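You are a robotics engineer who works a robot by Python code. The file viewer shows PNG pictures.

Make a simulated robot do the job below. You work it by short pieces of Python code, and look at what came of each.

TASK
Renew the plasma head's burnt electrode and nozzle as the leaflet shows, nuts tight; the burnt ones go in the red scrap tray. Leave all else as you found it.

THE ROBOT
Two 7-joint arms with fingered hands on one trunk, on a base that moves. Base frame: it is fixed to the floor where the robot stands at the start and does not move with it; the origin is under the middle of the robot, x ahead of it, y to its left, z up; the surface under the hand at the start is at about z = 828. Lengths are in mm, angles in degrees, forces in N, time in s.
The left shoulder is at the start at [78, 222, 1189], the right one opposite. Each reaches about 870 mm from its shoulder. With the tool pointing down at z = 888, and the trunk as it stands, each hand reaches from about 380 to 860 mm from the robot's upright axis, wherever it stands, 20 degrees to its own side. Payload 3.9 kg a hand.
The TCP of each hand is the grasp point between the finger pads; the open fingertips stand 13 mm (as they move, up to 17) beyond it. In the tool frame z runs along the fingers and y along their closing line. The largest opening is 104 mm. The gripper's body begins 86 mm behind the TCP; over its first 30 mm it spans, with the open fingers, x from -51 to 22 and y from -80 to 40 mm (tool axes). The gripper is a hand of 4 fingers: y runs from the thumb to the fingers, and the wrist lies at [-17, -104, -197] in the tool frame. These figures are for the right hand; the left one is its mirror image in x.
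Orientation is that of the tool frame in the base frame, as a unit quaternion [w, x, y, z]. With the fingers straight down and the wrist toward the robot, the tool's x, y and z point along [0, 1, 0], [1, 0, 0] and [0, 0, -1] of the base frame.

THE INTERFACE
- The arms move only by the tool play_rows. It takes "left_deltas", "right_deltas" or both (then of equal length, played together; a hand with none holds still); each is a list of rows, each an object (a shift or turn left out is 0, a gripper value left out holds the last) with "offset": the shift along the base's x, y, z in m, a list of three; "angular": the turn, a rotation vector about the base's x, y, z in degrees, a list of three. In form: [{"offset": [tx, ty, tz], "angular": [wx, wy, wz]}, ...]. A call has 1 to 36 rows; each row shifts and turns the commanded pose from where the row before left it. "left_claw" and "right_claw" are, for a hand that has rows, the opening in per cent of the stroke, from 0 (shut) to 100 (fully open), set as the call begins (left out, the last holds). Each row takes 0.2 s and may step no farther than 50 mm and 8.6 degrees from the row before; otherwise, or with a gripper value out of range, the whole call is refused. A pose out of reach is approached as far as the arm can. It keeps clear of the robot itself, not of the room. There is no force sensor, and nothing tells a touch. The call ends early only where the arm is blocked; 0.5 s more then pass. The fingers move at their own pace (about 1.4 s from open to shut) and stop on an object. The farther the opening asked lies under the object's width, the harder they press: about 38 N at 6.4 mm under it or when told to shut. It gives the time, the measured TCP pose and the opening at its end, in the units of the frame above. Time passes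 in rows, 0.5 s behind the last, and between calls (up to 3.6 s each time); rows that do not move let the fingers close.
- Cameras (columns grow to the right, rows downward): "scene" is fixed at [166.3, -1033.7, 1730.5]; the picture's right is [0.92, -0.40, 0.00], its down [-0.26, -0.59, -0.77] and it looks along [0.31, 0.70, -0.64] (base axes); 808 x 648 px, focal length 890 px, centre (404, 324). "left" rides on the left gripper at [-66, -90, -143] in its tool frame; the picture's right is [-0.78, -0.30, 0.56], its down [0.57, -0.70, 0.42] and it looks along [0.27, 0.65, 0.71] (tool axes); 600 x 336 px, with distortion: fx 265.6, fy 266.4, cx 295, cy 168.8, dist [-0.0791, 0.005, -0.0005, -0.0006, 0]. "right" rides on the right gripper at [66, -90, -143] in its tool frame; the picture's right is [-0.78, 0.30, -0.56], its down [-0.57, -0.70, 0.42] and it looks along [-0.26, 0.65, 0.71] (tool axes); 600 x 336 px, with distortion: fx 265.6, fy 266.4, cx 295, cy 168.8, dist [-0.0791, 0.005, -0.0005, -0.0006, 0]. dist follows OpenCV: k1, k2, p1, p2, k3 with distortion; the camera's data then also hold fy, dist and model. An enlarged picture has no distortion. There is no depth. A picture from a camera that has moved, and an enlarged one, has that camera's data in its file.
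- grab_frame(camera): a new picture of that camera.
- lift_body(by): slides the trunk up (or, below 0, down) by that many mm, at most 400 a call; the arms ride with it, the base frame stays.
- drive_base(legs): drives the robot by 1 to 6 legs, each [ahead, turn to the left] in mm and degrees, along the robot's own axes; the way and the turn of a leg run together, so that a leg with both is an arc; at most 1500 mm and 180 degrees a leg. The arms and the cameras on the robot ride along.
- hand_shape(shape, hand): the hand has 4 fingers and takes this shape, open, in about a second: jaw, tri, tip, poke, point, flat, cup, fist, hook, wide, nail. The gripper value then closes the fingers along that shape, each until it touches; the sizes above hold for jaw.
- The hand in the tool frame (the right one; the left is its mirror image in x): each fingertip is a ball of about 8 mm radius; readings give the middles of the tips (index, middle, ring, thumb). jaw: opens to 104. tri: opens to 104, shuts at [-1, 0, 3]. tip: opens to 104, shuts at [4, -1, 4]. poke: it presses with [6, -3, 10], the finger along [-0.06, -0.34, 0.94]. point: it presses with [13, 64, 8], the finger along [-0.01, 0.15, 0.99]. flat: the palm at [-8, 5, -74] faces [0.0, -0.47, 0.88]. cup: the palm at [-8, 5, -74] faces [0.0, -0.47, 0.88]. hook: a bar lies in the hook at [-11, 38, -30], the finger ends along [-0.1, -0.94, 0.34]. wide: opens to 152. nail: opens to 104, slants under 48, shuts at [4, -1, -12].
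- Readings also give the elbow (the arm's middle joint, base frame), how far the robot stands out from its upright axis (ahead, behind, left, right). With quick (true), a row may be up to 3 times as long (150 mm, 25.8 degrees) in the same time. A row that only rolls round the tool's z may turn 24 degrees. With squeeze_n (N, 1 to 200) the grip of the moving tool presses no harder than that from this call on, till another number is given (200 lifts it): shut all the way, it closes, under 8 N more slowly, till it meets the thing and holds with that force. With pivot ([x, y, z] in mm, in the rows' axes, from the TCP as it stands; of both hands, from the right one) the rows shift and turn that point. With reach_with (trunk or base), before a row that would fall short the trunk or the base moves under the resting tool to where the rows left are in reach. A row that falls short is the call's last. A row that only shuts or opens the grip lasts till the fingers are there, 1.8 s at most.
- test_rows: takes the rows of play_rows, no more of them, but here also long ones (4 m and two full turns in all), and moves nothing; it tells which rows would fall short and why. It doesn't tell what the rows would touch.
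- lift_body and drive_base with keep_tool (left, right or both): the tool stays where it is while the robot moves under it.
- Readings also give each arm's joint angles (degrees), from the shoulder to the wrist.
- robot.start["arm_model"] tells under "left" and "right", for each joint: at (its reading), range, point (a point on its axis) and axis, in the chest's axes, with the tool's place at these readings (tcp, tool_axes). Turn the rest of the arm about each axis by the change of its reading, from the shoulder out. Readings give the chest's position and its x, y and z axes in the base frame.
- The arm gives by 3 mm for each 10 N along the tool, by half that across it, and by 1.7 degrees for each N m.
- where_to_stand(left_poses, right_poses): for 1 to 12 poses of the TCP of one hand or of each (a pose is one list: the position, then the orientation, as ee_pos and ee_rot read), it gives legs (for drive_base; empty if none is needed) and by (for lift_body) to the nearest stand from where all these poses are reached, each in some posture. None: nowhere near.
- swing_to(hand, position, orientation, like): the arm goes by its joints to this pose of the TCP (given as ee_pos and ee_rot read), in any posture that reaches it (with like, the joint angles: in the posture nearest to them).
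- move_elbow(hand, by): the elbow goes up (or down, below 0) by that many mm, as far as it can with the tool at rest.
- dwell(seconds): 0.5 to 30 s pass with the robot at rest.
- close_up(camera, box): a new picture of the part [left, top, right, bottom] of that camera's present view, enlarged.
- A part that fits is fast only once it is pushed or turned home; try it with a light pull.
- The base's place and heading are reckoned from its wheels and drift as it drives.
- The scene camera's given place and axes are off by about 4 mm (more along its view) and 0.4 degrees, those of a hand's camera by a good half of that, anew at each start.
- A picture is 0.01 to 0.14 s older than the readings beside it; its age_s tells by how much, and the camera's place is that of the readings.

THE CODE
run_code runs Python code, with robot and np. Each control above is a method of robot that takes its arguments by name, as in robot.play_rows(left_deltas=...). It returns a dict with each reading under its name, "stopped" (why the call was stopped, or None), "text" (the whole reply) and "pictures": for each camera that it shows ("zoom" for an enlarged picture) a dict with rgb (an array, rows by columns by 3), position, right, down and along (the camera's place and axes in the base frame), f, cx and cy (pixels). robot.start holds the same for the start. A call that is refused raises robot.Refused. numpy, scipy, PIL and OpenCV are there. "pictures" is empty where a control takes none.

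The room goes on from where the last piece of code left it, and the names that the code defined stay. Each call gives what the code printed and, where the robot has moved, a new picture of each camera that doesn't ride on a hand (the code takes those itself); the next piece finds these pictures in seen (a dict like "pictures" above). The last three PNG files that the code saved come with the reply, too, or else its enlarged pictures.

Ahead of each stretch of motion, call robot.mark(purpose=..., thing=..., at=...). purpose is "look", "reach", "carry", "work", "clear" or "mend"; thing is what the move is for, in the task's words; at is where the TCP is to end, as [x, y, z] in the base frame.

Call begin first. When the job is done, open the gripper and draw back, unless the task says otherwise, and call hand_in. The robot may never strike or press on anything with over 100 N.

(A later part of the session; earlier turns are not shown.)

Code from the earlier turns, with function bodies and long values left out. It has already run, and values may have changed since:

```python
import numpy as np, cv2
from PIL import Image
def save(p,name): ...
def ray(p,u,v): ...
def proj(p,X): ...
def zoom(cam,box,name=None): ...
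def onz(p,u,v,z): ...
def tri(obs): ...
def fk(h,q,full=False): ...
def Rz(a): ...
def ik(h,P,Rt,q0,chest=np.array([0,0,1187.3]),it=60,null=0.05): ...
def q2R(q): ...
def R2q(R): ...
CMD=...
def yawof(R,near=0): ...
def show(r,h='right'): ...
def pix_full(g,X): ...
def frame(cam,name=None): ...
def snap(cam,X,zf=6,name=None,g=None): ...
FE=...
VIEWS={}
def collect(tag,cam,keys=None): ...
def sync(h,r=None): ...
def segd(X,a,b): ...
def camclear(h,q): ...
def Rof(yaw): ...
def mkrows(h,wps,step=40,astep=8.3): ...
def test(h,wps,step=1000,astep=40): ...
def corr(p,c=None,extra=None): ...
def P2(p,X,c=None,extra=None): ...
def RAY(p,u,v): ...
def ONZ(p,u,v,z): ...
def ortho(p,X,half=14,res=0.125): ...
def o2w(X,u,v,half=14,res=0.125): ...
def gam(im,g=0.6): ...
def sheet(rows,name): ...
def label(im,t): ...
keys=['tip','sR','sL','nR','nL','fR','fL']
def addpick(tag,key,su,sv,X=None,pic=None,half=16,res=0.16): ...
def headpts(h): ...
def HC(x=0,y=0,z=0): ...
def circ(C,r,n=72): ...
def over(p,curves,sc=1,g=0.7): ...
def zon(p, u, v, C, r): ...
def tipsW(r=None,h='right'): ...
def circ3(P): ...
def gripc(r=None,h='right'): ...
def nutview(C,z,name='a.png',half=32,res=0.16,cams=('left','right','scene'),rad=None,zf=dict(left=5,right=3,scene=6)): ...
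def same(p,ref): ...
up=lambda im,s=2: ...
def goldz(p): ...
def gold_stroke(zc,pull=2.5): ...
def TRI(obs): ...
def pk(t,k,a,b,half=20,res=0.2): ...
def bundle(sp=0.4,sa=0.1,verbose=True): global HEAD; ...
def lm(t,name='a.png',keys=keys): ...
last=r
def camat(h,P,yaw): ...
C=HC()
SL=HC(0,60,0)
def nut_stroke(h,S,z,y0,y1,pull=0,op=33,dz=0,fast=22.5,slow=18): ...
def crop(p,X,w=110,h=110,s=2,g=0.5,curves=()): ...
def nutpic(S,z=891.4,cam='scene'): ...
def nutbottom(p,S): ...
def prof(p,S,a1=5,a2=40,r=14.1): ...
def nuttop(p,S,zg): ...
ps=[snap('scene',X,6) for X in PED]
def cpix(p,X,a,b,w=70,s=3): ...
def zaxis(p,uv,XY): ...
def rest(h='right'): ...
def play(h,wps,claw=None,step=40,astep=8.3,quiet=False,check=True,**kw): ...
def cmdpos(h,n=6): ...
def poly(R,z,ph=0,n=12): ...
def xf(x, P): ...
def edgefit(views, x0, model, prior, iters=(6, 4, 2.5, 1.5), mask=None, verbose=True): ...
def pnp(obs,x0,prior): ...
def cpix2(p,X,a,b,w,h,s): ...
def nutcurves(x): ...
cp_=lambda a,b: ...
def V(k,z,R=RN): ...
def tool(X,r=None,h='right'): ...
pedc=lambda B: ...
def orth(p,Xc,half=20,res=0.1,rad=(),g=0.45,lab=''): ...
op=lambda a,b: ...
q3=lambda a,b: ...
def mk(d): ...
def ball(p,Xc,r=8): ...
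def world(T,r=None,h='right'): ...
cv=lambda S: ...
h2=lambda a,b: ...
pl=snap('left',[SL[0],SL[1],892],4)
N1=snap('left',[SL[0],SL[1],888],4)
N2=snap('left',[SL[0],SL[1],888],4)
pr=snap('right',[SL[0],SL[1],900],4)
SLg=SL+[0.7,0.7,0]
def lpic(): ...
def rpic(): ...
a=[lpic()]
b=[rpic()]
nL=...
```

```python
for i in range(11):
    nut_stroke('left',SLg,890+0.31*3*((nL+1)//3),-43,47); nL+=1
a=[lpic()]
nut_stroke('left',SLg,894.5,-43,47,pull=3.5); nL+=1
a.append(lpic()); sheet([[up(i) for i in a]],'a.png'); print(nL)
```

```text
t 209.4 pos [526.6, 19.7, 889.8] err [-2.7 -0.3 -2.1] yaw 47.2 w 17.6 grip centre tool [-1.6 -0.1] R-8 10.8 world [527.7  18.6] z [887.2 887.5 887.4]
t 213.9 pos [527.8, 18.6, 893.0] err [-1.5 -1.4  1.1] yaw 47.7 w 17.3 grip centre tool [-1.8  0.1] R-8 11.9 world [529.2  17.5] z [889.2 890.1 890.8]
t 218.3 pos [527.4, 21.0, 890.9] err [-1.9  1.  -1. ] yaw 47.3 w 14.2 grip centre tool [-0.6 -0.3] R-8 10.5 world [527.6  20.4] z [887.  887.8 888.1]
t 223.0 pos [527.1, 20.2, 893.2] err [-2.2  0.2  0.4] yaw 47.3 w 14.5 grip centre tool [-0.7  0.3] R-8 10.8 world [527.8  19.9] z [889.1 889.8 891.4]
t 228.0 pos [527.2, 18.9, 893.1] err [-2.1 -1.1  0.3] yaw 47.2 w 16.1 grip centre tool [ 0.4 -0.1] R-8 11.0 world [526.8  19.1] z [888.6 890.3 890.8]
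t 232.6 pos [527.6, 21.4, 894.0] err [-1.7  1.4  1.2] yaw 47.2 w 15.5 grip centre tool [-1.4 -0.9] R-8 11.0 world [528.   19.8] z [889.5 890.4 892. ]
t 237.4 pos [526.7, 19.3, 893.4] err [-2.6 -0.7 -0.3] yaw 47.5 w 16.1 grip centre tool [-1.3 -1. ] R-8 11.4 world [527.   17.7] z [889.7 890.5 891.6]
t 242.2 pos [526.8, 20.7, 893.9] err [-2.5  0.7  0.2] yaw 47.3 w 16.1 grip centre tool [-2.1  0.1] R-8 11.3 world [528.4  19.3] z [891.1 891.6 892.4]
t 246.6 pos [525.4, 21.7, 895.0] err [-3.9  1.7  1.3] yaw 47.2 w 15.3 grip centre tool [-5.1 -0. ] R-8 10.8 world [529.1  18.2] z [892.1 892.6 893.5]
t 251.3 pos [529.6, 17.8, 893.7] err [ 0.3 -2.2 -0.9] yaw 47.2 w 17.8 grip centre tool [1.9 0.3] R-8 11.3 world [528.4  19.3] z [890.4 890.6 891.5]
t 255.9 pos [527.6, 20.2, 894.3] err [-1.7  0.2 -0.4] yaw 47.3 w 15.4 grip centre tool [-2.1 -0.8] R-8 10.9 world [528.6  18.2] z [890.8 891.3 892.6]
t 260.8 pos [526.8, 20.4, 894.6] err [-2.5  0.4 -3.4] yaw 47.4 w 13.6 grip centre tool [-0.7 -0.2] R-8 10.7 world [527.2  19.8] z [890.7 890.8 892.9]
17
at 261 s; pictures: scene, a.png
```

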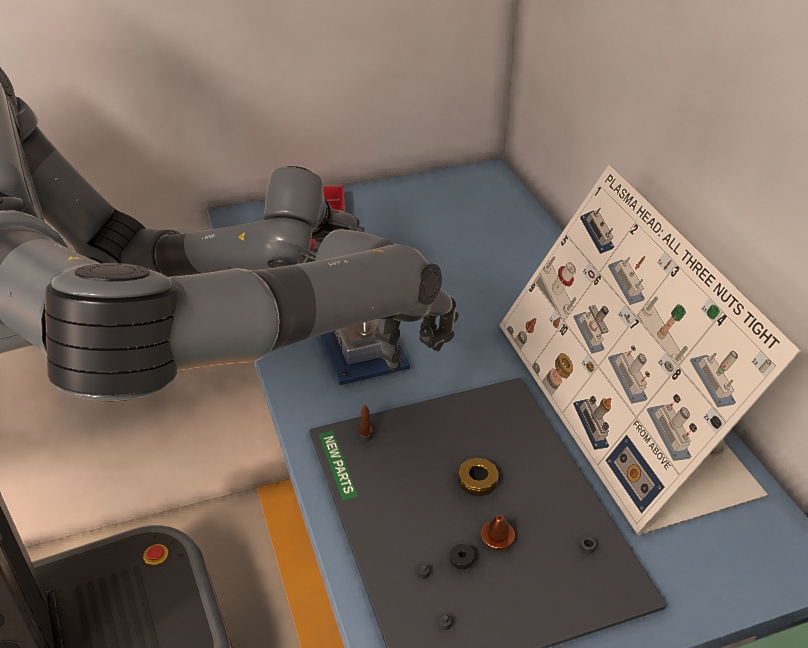

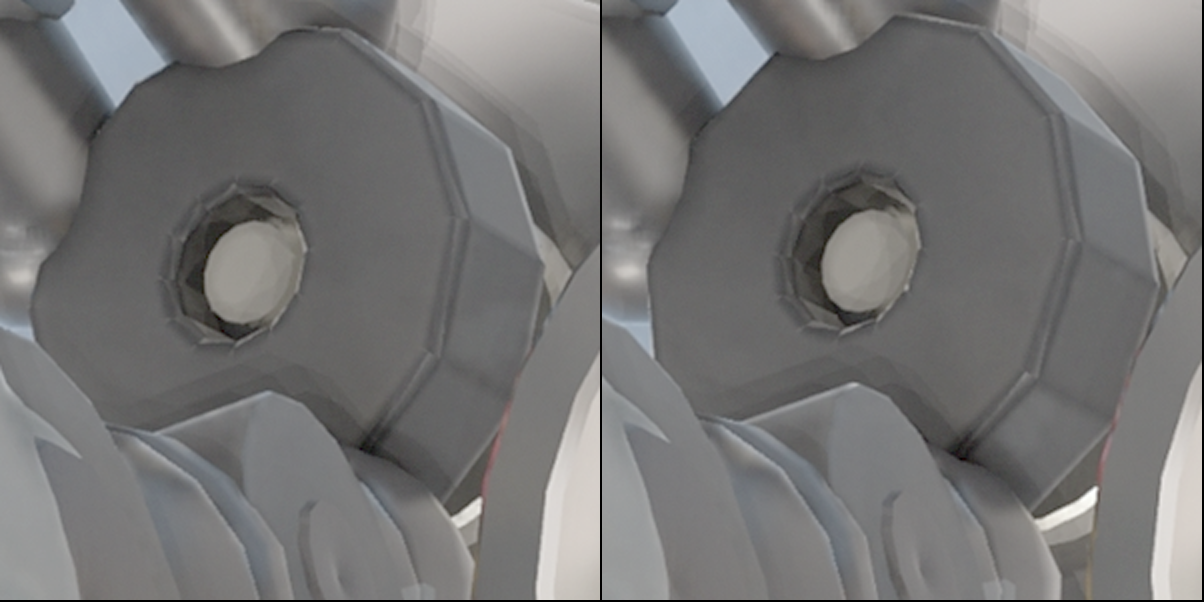

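```python
nut_stroke('left',SLg,894.8,-43,47,pull=3.5); nL+=1
a=[a[-1],lpic()]; sheet([[up(i) for i in a]],'a.png'); print(nL)
```

```text
t 265.8 pos [527.9, 21.2, 898.1] err [-1.4  1.2 -0.2] yaw 47.1 w 15.7 grip centre tool [-1.1 -0.5] R-8 10.9 world [528.3  20.1] z [893.9 895.2 896.1]
18
at 266 s; pictures: scene, a.png
```

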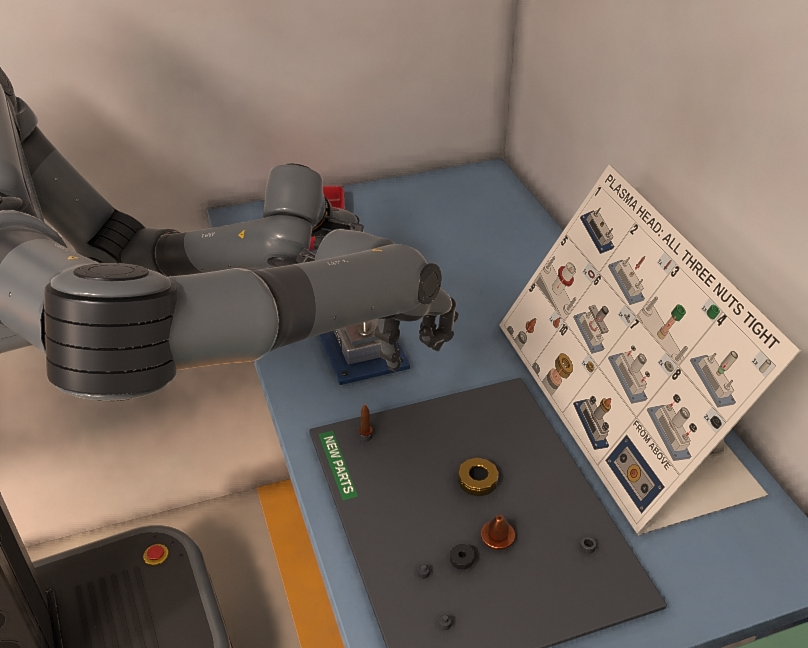

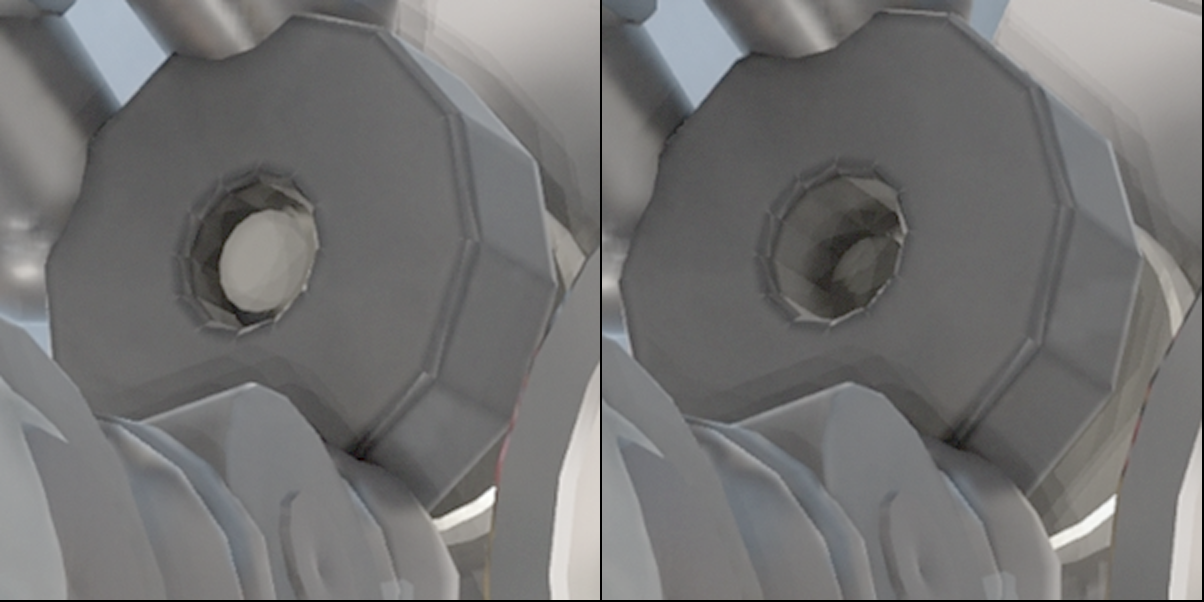

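```python
NLp=np.array([640,80.])
robot.mark(purpose='carry',thing='left thumb nut',at=[640,80,837])
r=play('left',[([SLg[0],SLg[1],910],None,4),([SLg[0]+1,SLg[1]+6,924],42,15),([600,70,905],15,35),([NLp[0],NLp[1],860],0,30),([NLp[0],NLp[1],843],0,9)])
r=play('left',[([NLp[0],NLp[1],836],0,3.5)])
ps=snap('scene',[NLp[0],NLp[1],835],6); Image.fromarray(over(ps,[circ([*NLp,838],14.5),circ([*NLp,828],14.5)],1,0.5)).save('a.png')
frame('left','b.png')
```

```text
left hand would fall short: row 3 (row 3: the arm would meet the robot's body; short by 4.0 mm and 0.0 degrees; another posture of the arm reaches the last pose; with reach_with the robot looks for a place from which the rows are in reach)
left fingertips at the last pose, as now bent (base frame): [[657.0, 72.0, 839.0], [652.0, 91.0, 840.0], [634.0, 110.0, 907.0], [621.0, 82.0, 841.0]]
Traceback (most recent call last):
  File "code75", line 4, in <module>
    r=play('left',[([SLg[0],SLg[1],910],None,4),([SLg[0]+1,SLg[1]+6,924],42,15),([600,70,905],15,35),([NLp[0],NLp[1],860],0,30),([NLp[0],NLp[1],843],0,9)])
  File "code49", line 10, in play
    print(t['text']); raise RuntimeError('out of reach; nothing moved')
                      ^^^^^^^^^^^^^^^^^^^^^^^^^^^^^^^^^^^^^^^^^^^^^^^^^
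RuntimeError: out of reach; nothing moved
at 266 s; pictures: scene
```

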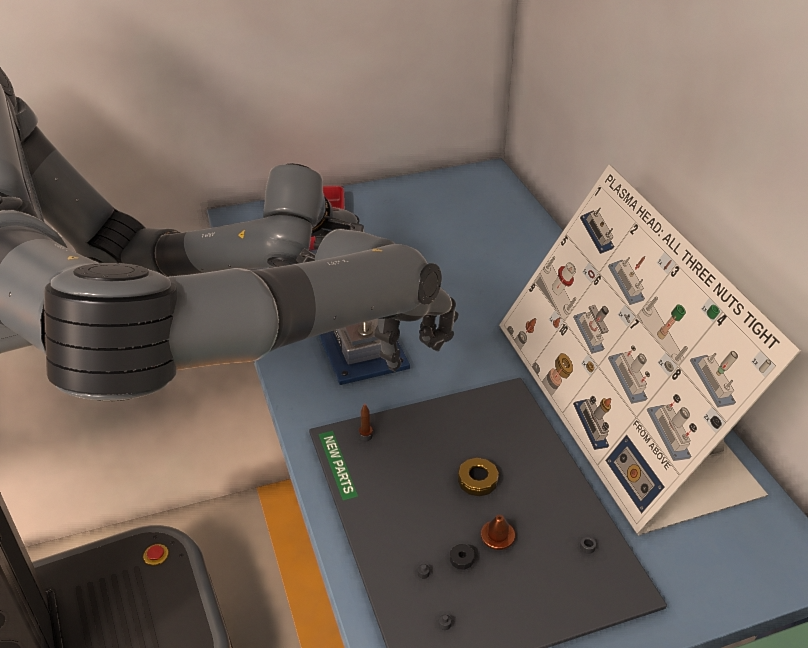

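```python
r=play('left',[([SLg[0],SLg[1],911],23,4.5),([SLg[0]+1,SLg[1]+6,924],16,15),([600,70,905],5,35),([NLp[0],NLp[1],860],0,30),([NLp[0],NLp[1],843],0,9),([NLp[0],NLp[1],836],0,3.5)])
ps=snap('scene',[NLp[0],NLp[1],835],6); Image.fromarray(over(ps,[circ([*NLp,838],14.5),circ([*NLp,828],14.5)],1,0.5)).save('a.png')
frame('left','b.png')
```

```text
left t 269.0 pos [639.0, 80.0, 835.8] err [-1.   0.  -0.2] yaw 0.3 cmd 0.0 tilt [ 0.16 -0.32] w 15.6 stop None
   tips [[-8.0, 18.3, 3.6], [11.0, 12.5, 2.7], [30.3, -4.0, -64.0], [-1.6, -18.1, 2.0]] q [30.0, 17.9, -36.1, 90.7, 6.9, -75.5, 45.1]
   elbow [246.0, 279.8, 954.5] out [692.0, 235.0, 355.0, 558.0]
at 269 s; pictures: scene, a.png, b.png
```

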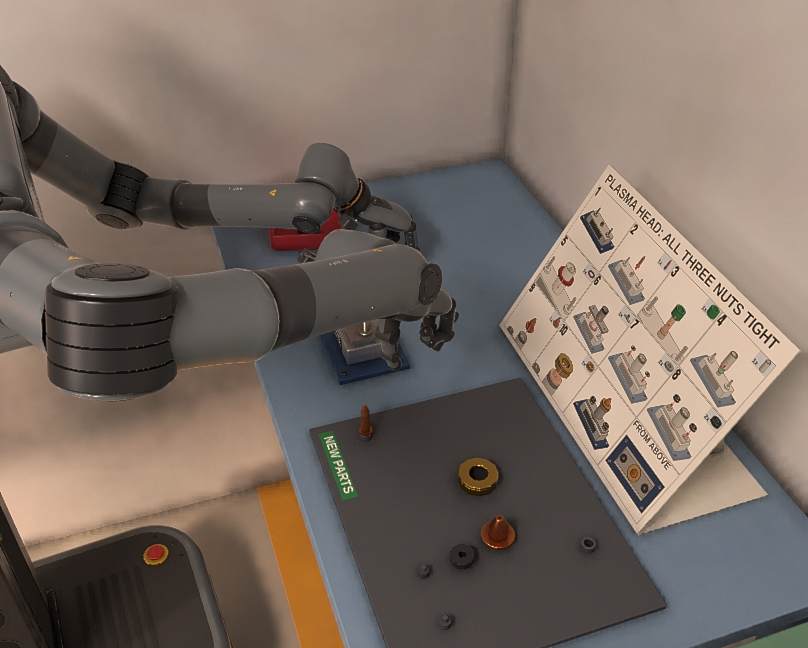

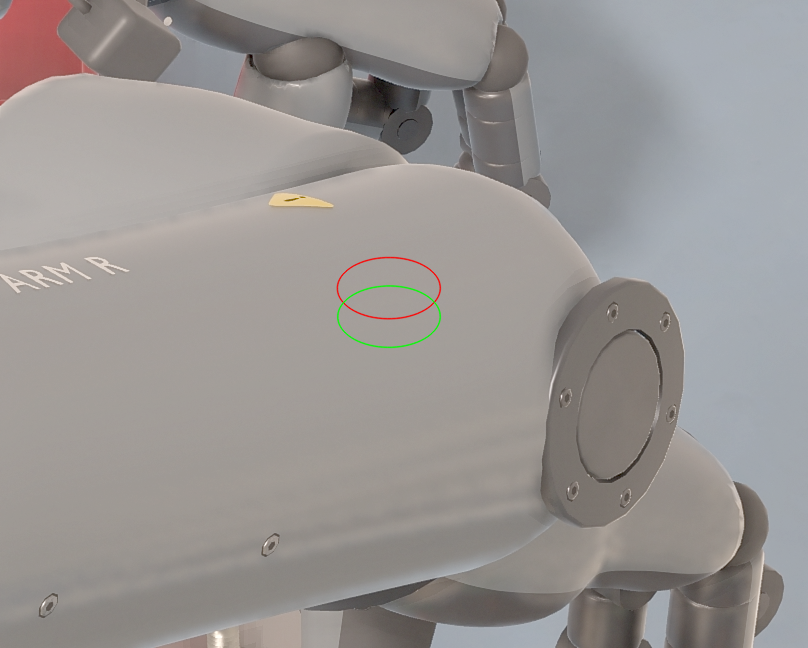

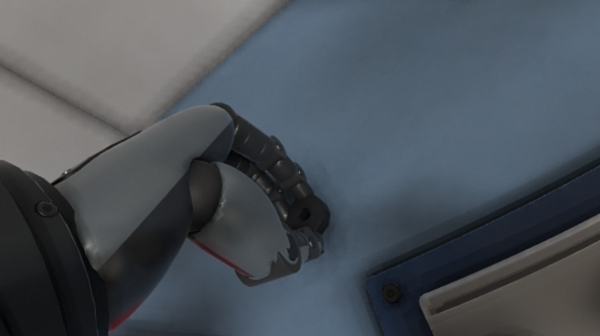

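```python
robot.mark(purpose='clear',thing='left thumb nut',at=[535,160,965])
r=play('left',[(None,None),(None,None),([640,81,870],0,17)],claw=39)
assert r['left_grip_width']>35
pl=snap('left',[NLp[0],NLp[1],838],5); NLpic=pl
Image.fromarray(over(pl,[circ([*NLp,838],14.5),circ([*NLp,828],14.5)],2,0.5)).save('a.png')
r=play('left',[([590,115,935],-8,45)])
assert r['stands out'][2]<395
r=play('left',[([535,150,965],-18,45)])
frame('left','b.png')
```

```text
left t 271.4 pos [638.2, 79.6, 869.8] err [-1.8 -1.4 -0.2] yaw 0.3 cmd 0.0 tilt [ 0.16 -0.32] w 41.3 stop None
   tips [[-9.3, 28.1, 3.7], [11.0, 27.8, 4.0], [30.7, -7.1, -53.5], [0.2, -29.0, 1.5]] q [31.7, 18.1, -34.2, 93.9, 8.4, -80.2, 43.9]
   elbow [253.6, 279.4, 964.6] out [704.0, 235.0, 353.0, 558.0]
left t 272.5 pos [592.5, 115.8, 936.3] err [2.5 0.8 1.3] yaw -8.0 cmd -8.0 tilt [0.25 0.06] w 41.3 stop None
   tips [[-9.3, 28.1, 3.7], [11.0, 27.8, 4.0], [30.7, -7.1, -53.5], [0.2, -29.0, 1.5]] q [27.8, 25.5, -28.2, 112.3, 17.7, -89.2, 35.0]
   elbow [237.8, 320.1, 962.3] out [659.0, 235.0, 394.0, 558.0]
left t 273.4 pos [537.6, 148.4, 966.1] err [ 2.6 -1.6  1.1] yaw -17.8 cmd -18.0 tilt [0.12 0.23] w 41.3 stop None
   tips [[-9.3, 28.1, 3.7], [11.0, 27.8, 4.0], [30.7, -7.1, -53.5], [0.2, -29.0, 1.5]] q [20.7, 31.3, -20.5, 126.8, 28.0, -93.3, 25.3]
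   elbow [204.6, 353.6, 962.1] out [606.0, 235.0, 430.0, 558.0]
at 273 s; pictures: scene, a.png, b.png
```

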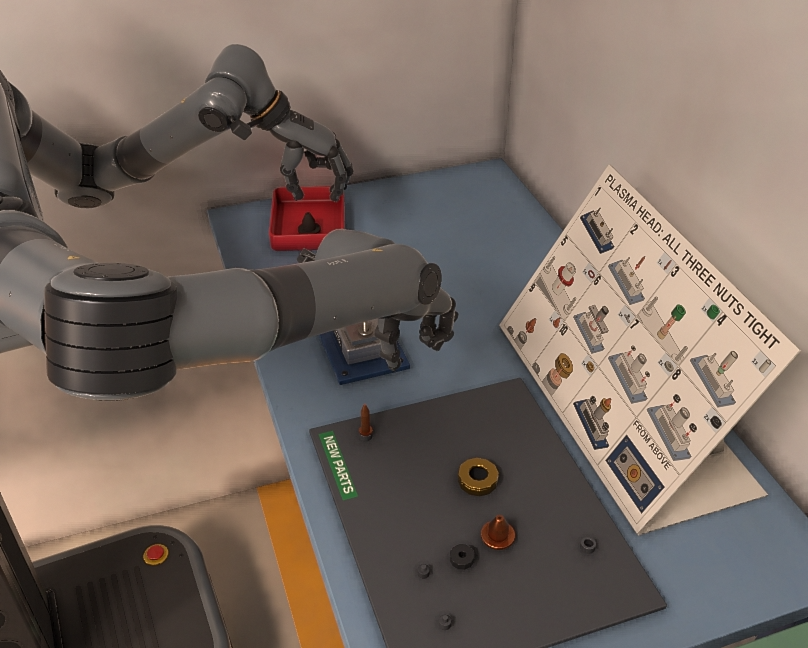

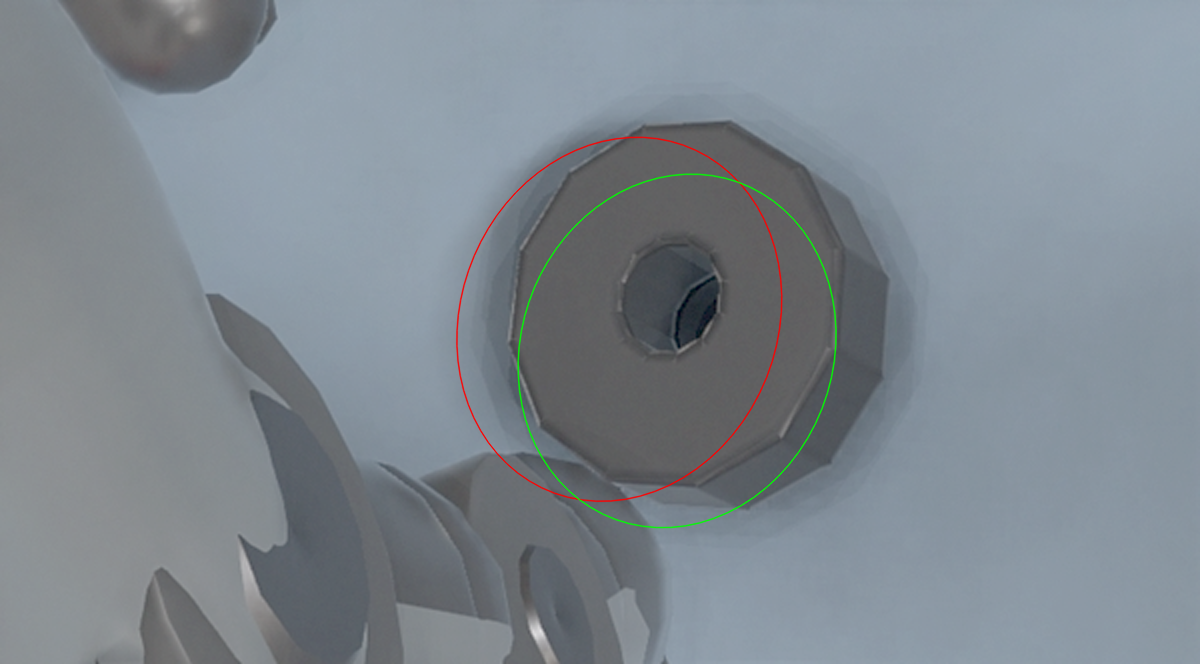

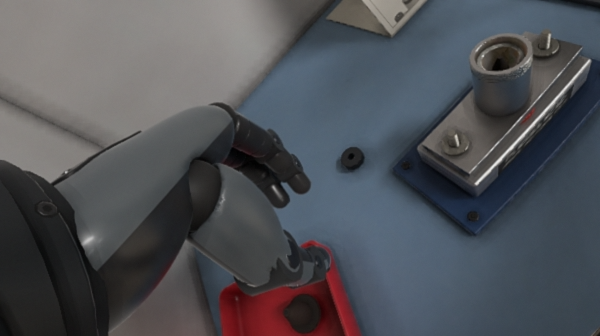

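```python
NL=ONZ(NLpic,*h2(670,297),838); print('left nut',NL)
robot.mark(purpose='reach',thing='housing',at=[523.7,-40.5,915])
r=play('right',[([C[0],C[1]-30,960],0),([C[0],C[1],945],-5,17)],claw=56)
collect('R7','right',['sR','sL','nR','nL','fR','fL']); collect('L4','left',['sR','sL','nR','nL','fR','fL']);collect('S5','scene',['sR','nR','nL','fR'])
sheet([[label(gam(ortho(VIEWS[t][k],FE[k],16,0.16)) if k in VIEWS[t] else np.zeros((200,200,3),np.uint8),t+k) for k in keys] for t in ('R7','L4','S5')],'a.png')
snap('scene',HC(0,0,915),5,'b.png')
```

```text
left nut [638.59901599  75.09254688 838.        ]
right t 275.9 pos [524.7, -42.3, 943.0] err [ 1.  -1.8 -2. ] yaw -5.0 cmd -5.0 tilt [-0.16  0.01] w 57.4 stop None
   tips [[9.6, 37.1, 3.7], [-10.7, 36.8, 4.4], [-30.3, -7.2, -54.1], [-0.5, -37.8, 2.8]] q [104.9, 52.6, -103.1, 109.4, -115.2, 62.1, -86.1]
   elbow [334.4, -335.5, 1310.7] out [606.0, 235.0, 430.0, 409.0]
at 276 s; pictures: scene, a.png, b.png
```

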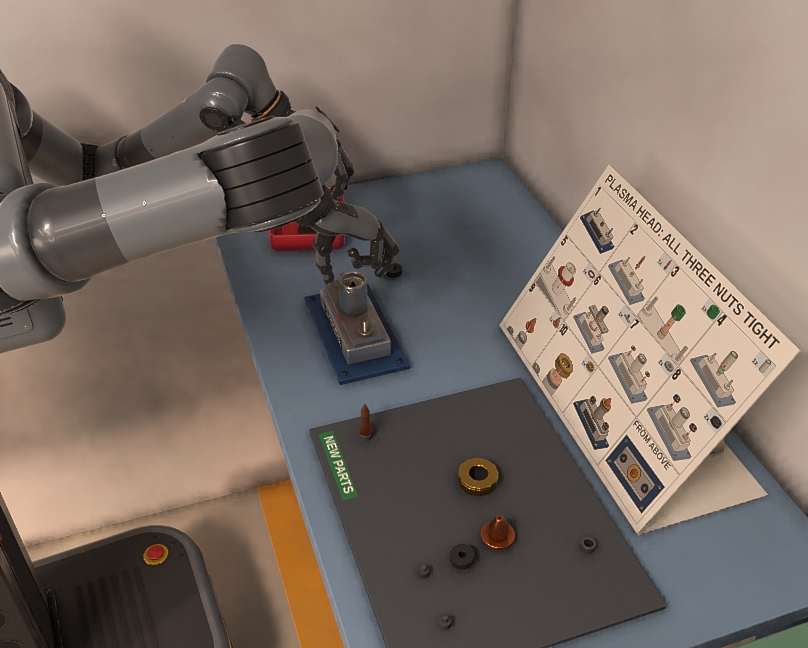

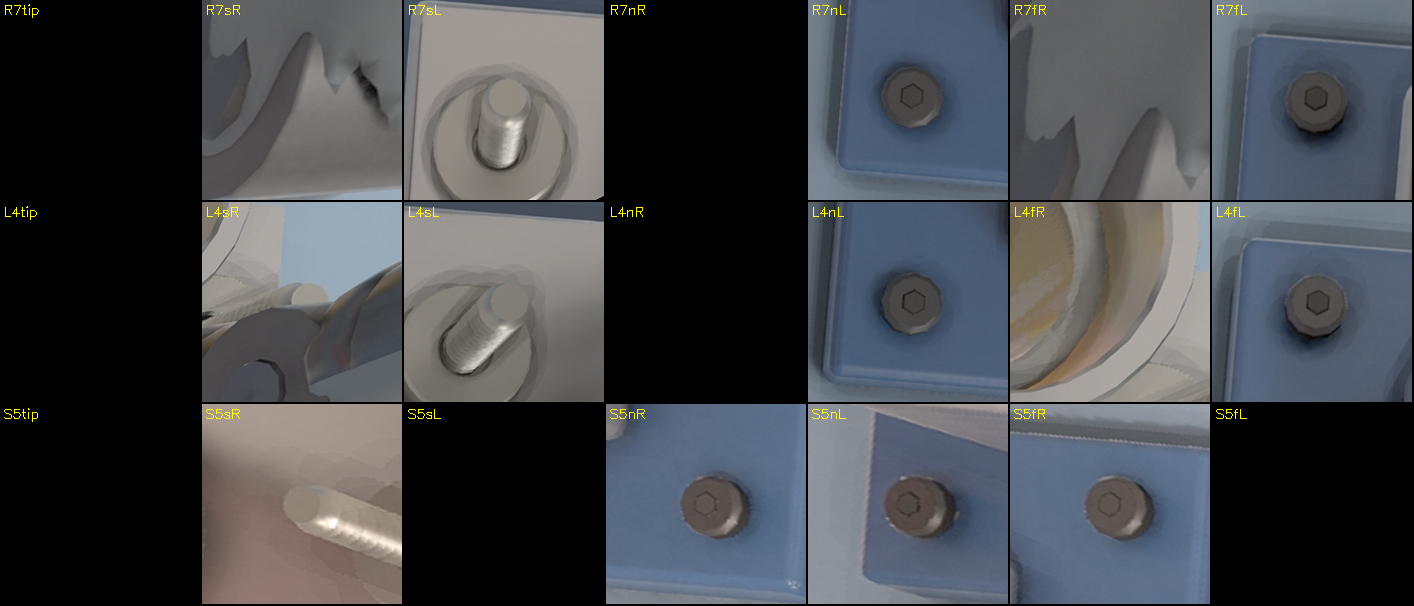

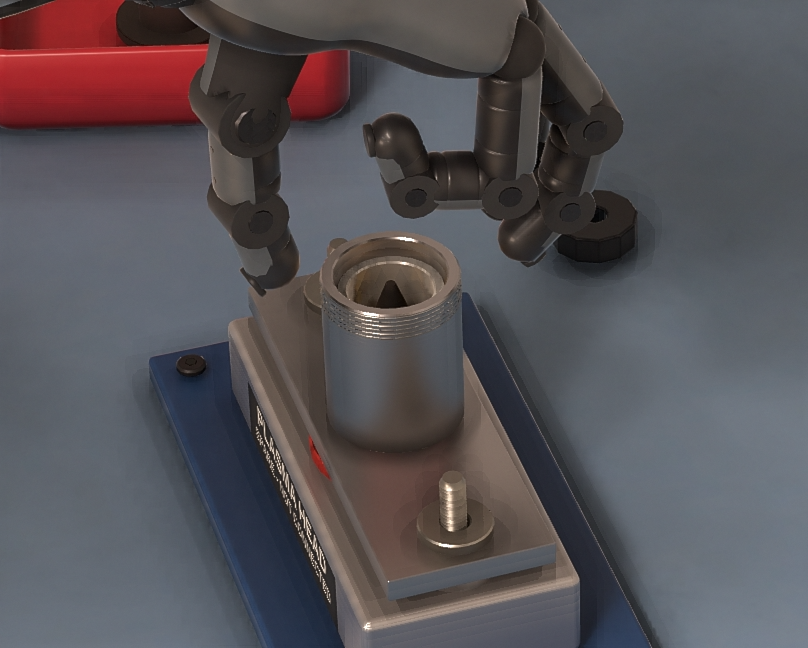

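```python
for t,d in {'R7':dict(sL=(508,99),nL=(912,96),fL=(1316,98)),'L4':dict(sL=(510,301),nL=(914,302),fL=(1318,302)),'S5':dict(sR=(302,504),nR=(705,503),nL=(908,503),fR=(1109,503))}.items():
    for k,(a,b) in d.items(): addpick(t,k,a,b)
bundle(sp=0.7,sa=0.12); C=HC(); SR=HC(0,-60,0);SL=HC(0,60,0)
REF=dict(S_plate=snap('scene',HC(0,-35,890),6),L_plate=snap('left',HC(0,50,880),5))
r=play('right',[([C[0],C[1]+0.3,916],None,15)])
r=play('right',[(None,None),(None,None),(None,None)],claw=0)
gripc(); H_GRIP=dict(cmd=CMD['right']['p'].copy(),r=last)
REF['S_grip']=snap('scene',HC(0,-35,890),6,'a.png'); REF['R_grip']=snap('right',HC(0,25,890),2,'b.png'); REF['L_grip']=snap('left',HC(0,30,890),3,'c.png')
```

```text
head [523.77 -40.68  -4.73  43.    92.95  59.99 833.73 894.63 961.74] {'right': [-0.85, -2.27, -5.11, -0.08, -0.13, 0.11], 'left': [-1.06, 0.55, -1.28, 0.01, -0.23, 0.04], 'scene': [0.16, 0.11, 0.69, -0.27, 0.15, -0.09]} {'el': [455.7, -255.8, 890.7], 'noz': [540.2, -475.4, 868.9]}
rms 0.14 max 0.6 last extra R7 [-0.19  0.38  0.59  0.02  0.04  0.03]
right t 276.7 pos [523.7, -40.9, 915.2] err [-0.1 -0.5 -0.8] yaw -5.0 cmd -5.0 tilt [-0.08 -0.08] w 57.4 stop None
   tips [[9.6, 37.1, 3.7], [-10.7, 36.8, 4.4], [-30.3, -7.2, -54.1], [-0.5, -37.8, 2.8]] q [102.3, 50.0, -104.2, 108.2, -118.9, 61.2, -83.2]
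   elbow [342.7, -328.1, 1294.6] out [606.0, 235.0, 430.0, 401.0]
right t 278.8 pos [523.2, -40.7, 915.2] err [-0.6 -0.3 -0.8] yaw -5.1 cmd -5.0 tilt [-0.16  0.01] w 28.0 stop None
   tips [[8.7, 23.7, 4.5], [-10.6, 22.6, 2.8], [-29.6, -7.4, -61.6], [0.3, -26.1, 3.2]] q [102.3, 49.9, -104.2, 108.2, -118.8, 61.3, -83.0]
   elbow [344.2, -327.3, 1295.4] out [606.0, 235.0, 430.0, 401.0]
grip centre tool [ 0.4 -0.5] R-8 17.6 world [522.7 -40.3] z [910.6 912.3 912.1]
at 279 s; pictures: scene, a.png, b.png, c.png
```

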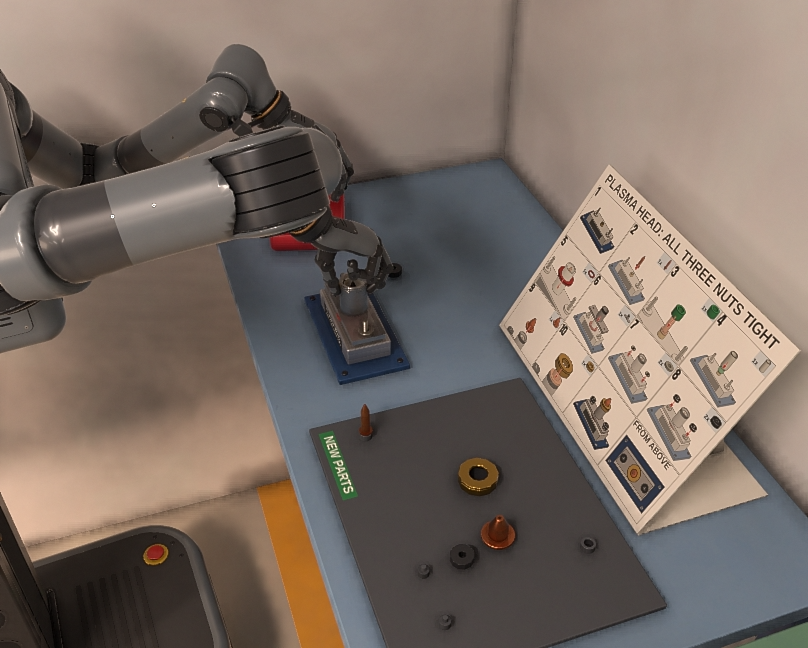

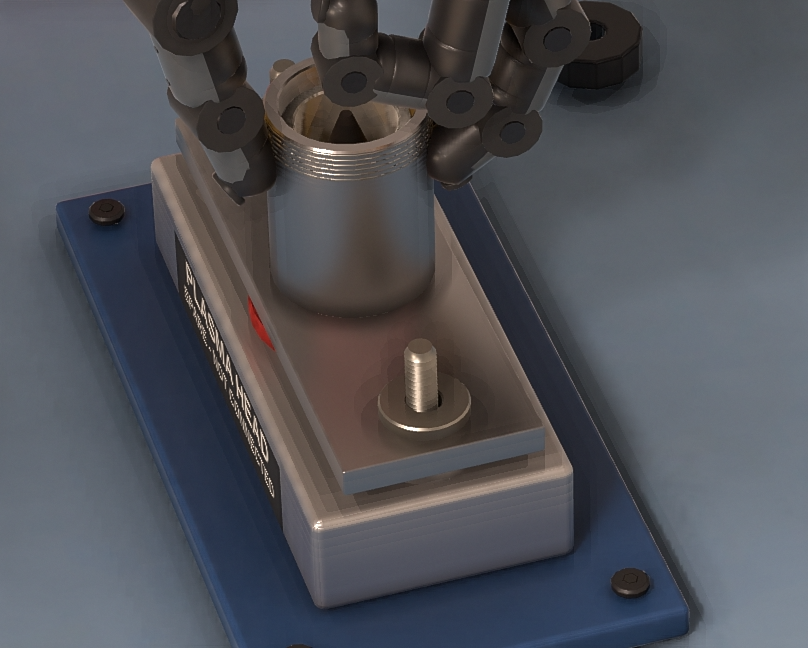

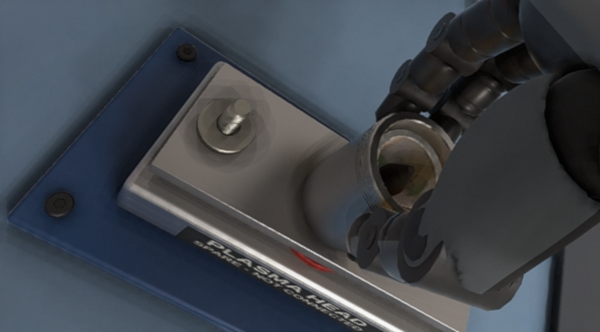

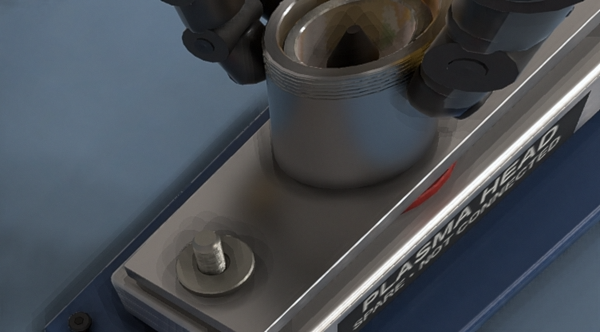

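```python
HP=np.array([622,-295.])
robot.mark(purpose='carry',thing='housing with its two washers',at=[622,-295,876])
P0=CMD['right']['p'].copy()
r=play('right',[(P0+[0,0,32],None,3.2)])
REF['S_up']=snap('scene',HC(0,-35,905),6,'a.png'); REF['R_up']=snap('right',HC(0,25,915),2,'b.png'); REF['L_up']=snap('left',HC(0,30,900),3,'c.png')
```

```text
right t 282.0 pos [524.1, -40.6, 947.6] err [ 0.3 -0.2 -0.4] yaw -5.0 cmd -5.0 tilt [-0.16  0.01] w 27.9 stop None
   tips [[8.7, 23.7, 4.5], [-10.6, 22.6, 2.8], [-29.2, -4.5, -63.5], [0.3, -26.1, 3.2]] q [105.1, 52.7, -102.3, 109.4, -114.6, 62.8, -86.5]
   elbow [333.3, -333.6, 1310.1] out [606.0, 235.0, 430.0, 409.0]
at 282 s; pictures: scene, a.png, b.png, c.png
```

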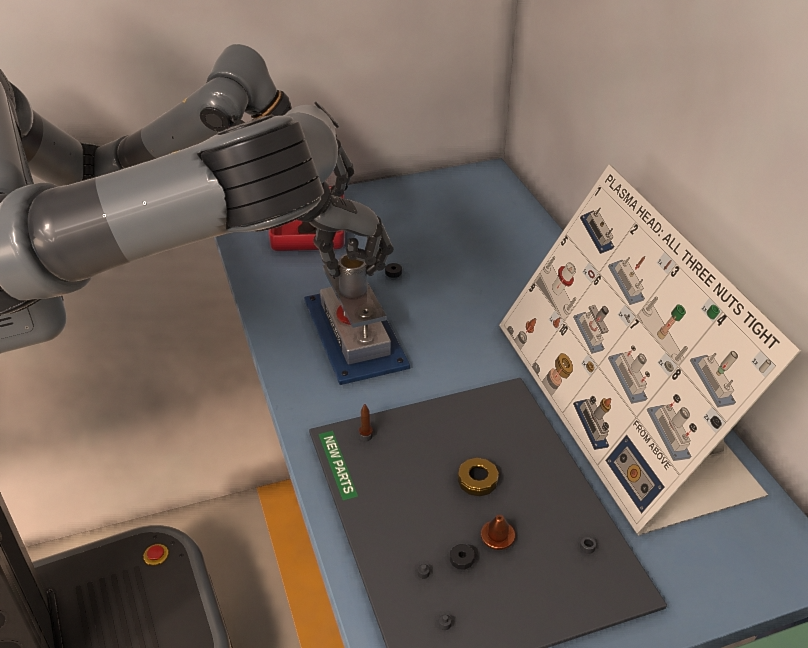

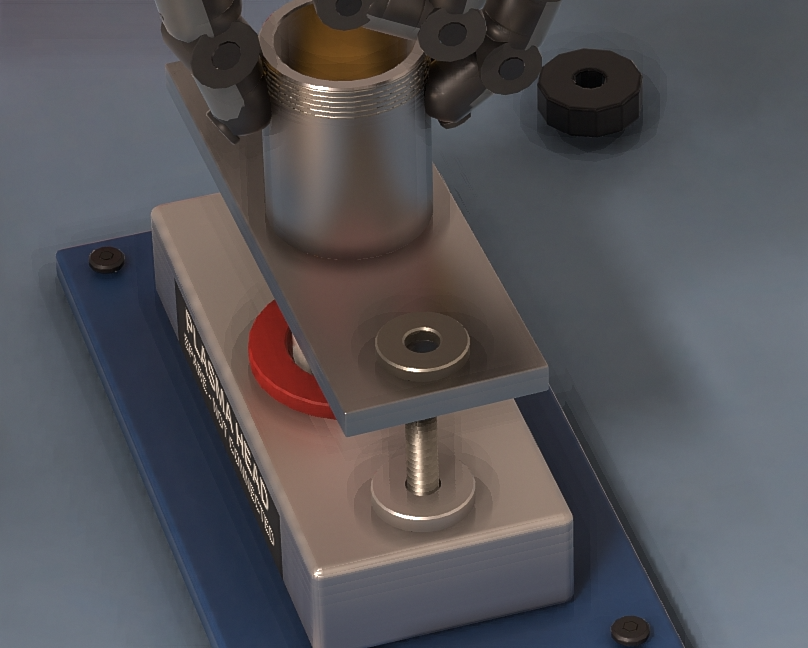

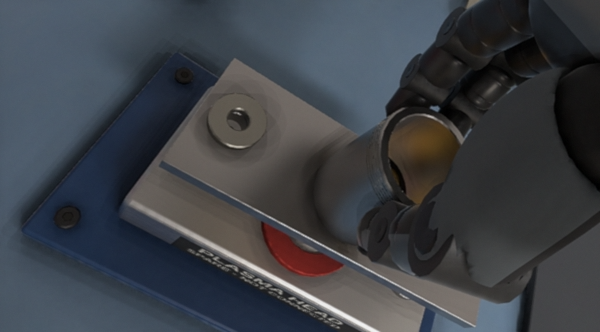

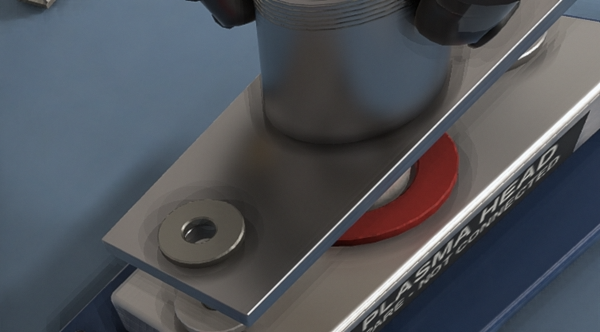

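```python
HP=np.array([630,-305.])
robot.mark(purpose='carry',thing='housing with its two washers',at=[630,-305,875])
r=play('right',[(P0+[0,0,62],None,5),(P0+[0,0,76],None,7),(P0+[6,-14,80],None,16),([600,-220,975],None,28),([HP[0],HP[1],915],None,24),([HP[0],HP[1],884],None,11),([HP[0],HP[1],874],None,3.4)])
gripc()
snap('scene',[HP[0],HP[1],850],5,'a.png'); snap('scene',HC(0,0,880),5,'b.png'); snap('left',HC(0,0,890),3,'c.png')
```

```text
right t 287.7 pos [629.8, -305.3, 877.6] err [-0.2 -0.3  3.6] yaw -4.9 cmd -5.0 tilt [ 0.16 -0.01] w 27.8 stop None
   tips [[8.7, 23.7, 4.5], [-10.6, 22.6, 2.8], [-29.2, -4.5, -63.5], [0.3, -26.1, 3.2]] q [88.9, 74.9, -110.9, 87.0, -104.5, 30.7, -129.6]
   elbow [267.9, -439.5, 1262.3] out [691.0, 235.0, 430.0, 516.0]
grip centre tool [ 0.4 -0.5] R-8 17.6 world [ 629.3 -304.9] z [873.2 874.9 874.3]
at 288 s; pictures: scene, a.png, b.png, c.png
```

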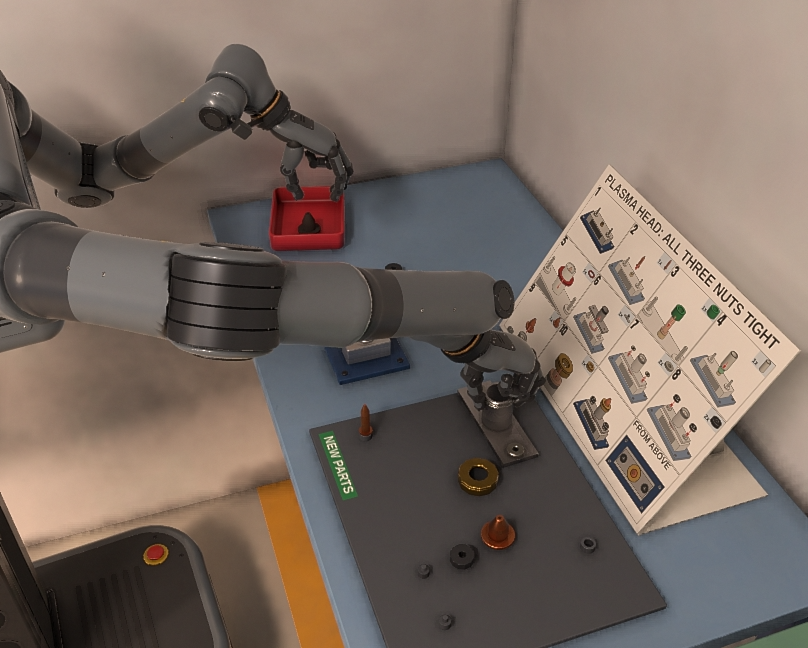

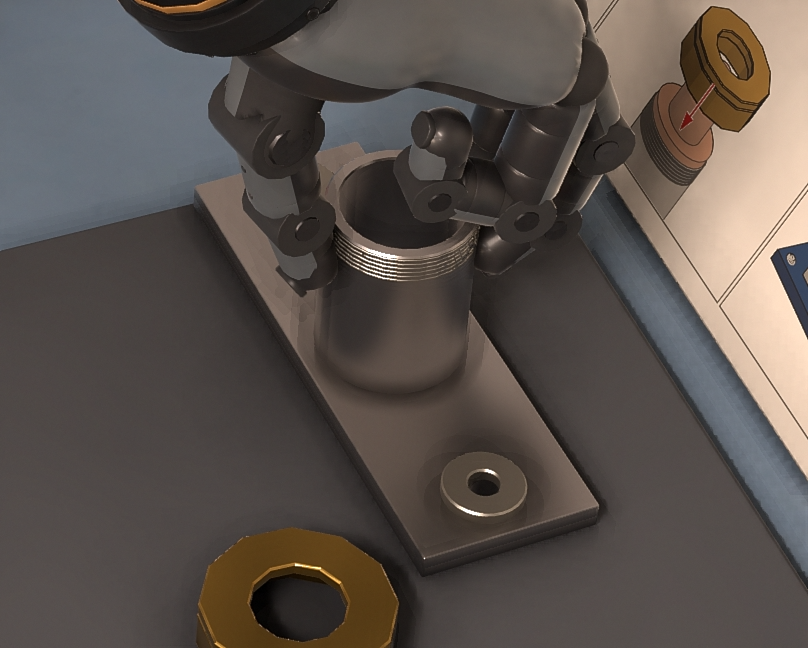

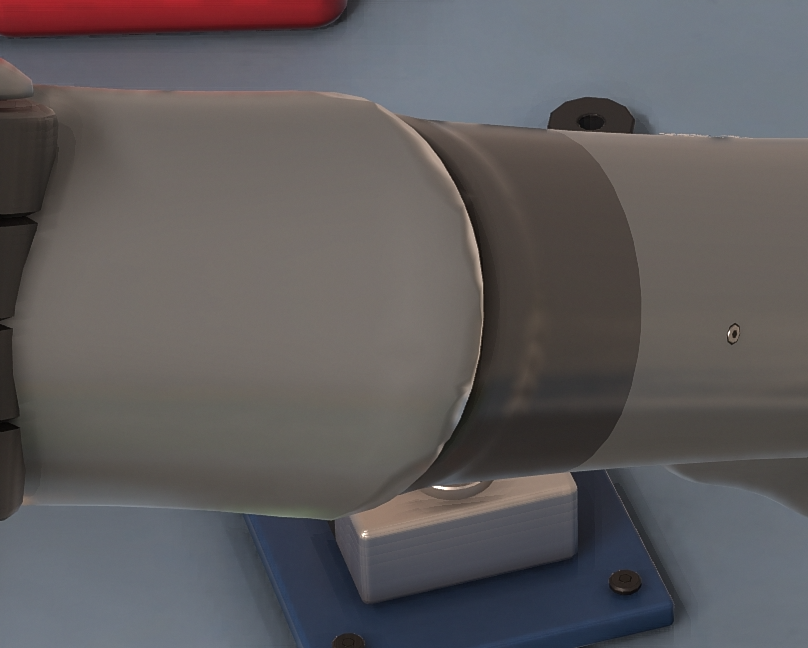

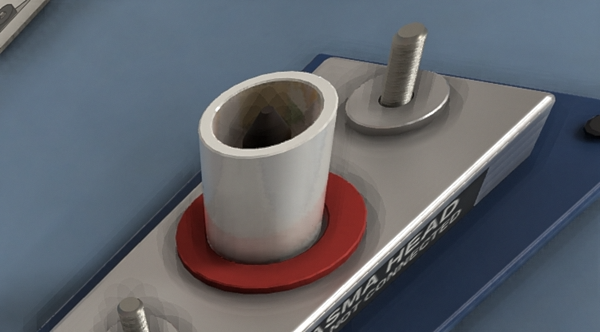

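```python
robot.mark(purpose='clear',thing='housing',at=[630,-305,915])
r=play('right',[(None,None),(None,None),([HP[0],HP[1],915],None,20)],claw=56)
H_PIC=snap('right',[HP[0],HP[1]+55,838],4)
robot.mark(purpose='reach',thing='white ceramic tube',at=[523.8,-40.7,911])
r=play('right',[([570,-160,965],None),([C[0],C[1]-12,955],None,36),([C[0],C[1],940],None,19)],claw=46)
pS=snap('scene',HC(0,0,890),6); pL=snap('left',HC(0,0,890),4)
cv=[circ(HC(0,0,922),15.5),circ(HC(0,0,868.3),25.5),circ(HC(0,0,868.3),17),circ(HC(0,0,864.3),25.5)]
Image.fromarray(over(pS,cv,1.3)).save('a.png');Image.fromarray(over(pL,cv,2)).save('b.png')
snap('scene',[HP[0],HP[1],850],5,'c.png')
```

```text
right t 290.2 pos [629.6, -303.7, 915.9] err [-0.4  1.3  0.9] yaw -4.9 cmd -5.0 tilt [ 0.08 -0.08] w 57.7 stop None
   tips [[9.6, 37.2, 4.1], [-11.1, 37.7, 4.6], [-29.5, -7.5, -54.0], [0.3, -38.1, 2.7]] q [92.0, 78.5, -109.2, 89.7, -100.9, 34.8, -133.7]
   elbow [256.4, -445.9, 1275.7] out [699.0, 235.0, 430.0, 523.0]
right t 292.9 pos [525.2, -42.7, 939.2] err [ 1.4 -2.  -0.8] yaw -4.9 cmd -5.0 tilt [-0.08 -0.08] w 47.1 stop None
   tips [[10.4, 30.7, 4.7], [-10.4, 31.8, 4.2], [-29.5, -7.5, -54.0], [-0.5, -33.2, 2.8]] q [103.8, 52.7, -102.2, 109.5, -116.0, 62.7, -86.1]
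   elbow [336.4, -337.2, 1305.2] out [606.0, 235.0, 430.0, 410.0]
at 293 s; pictures: scene, a.png, b.png, c.png
```

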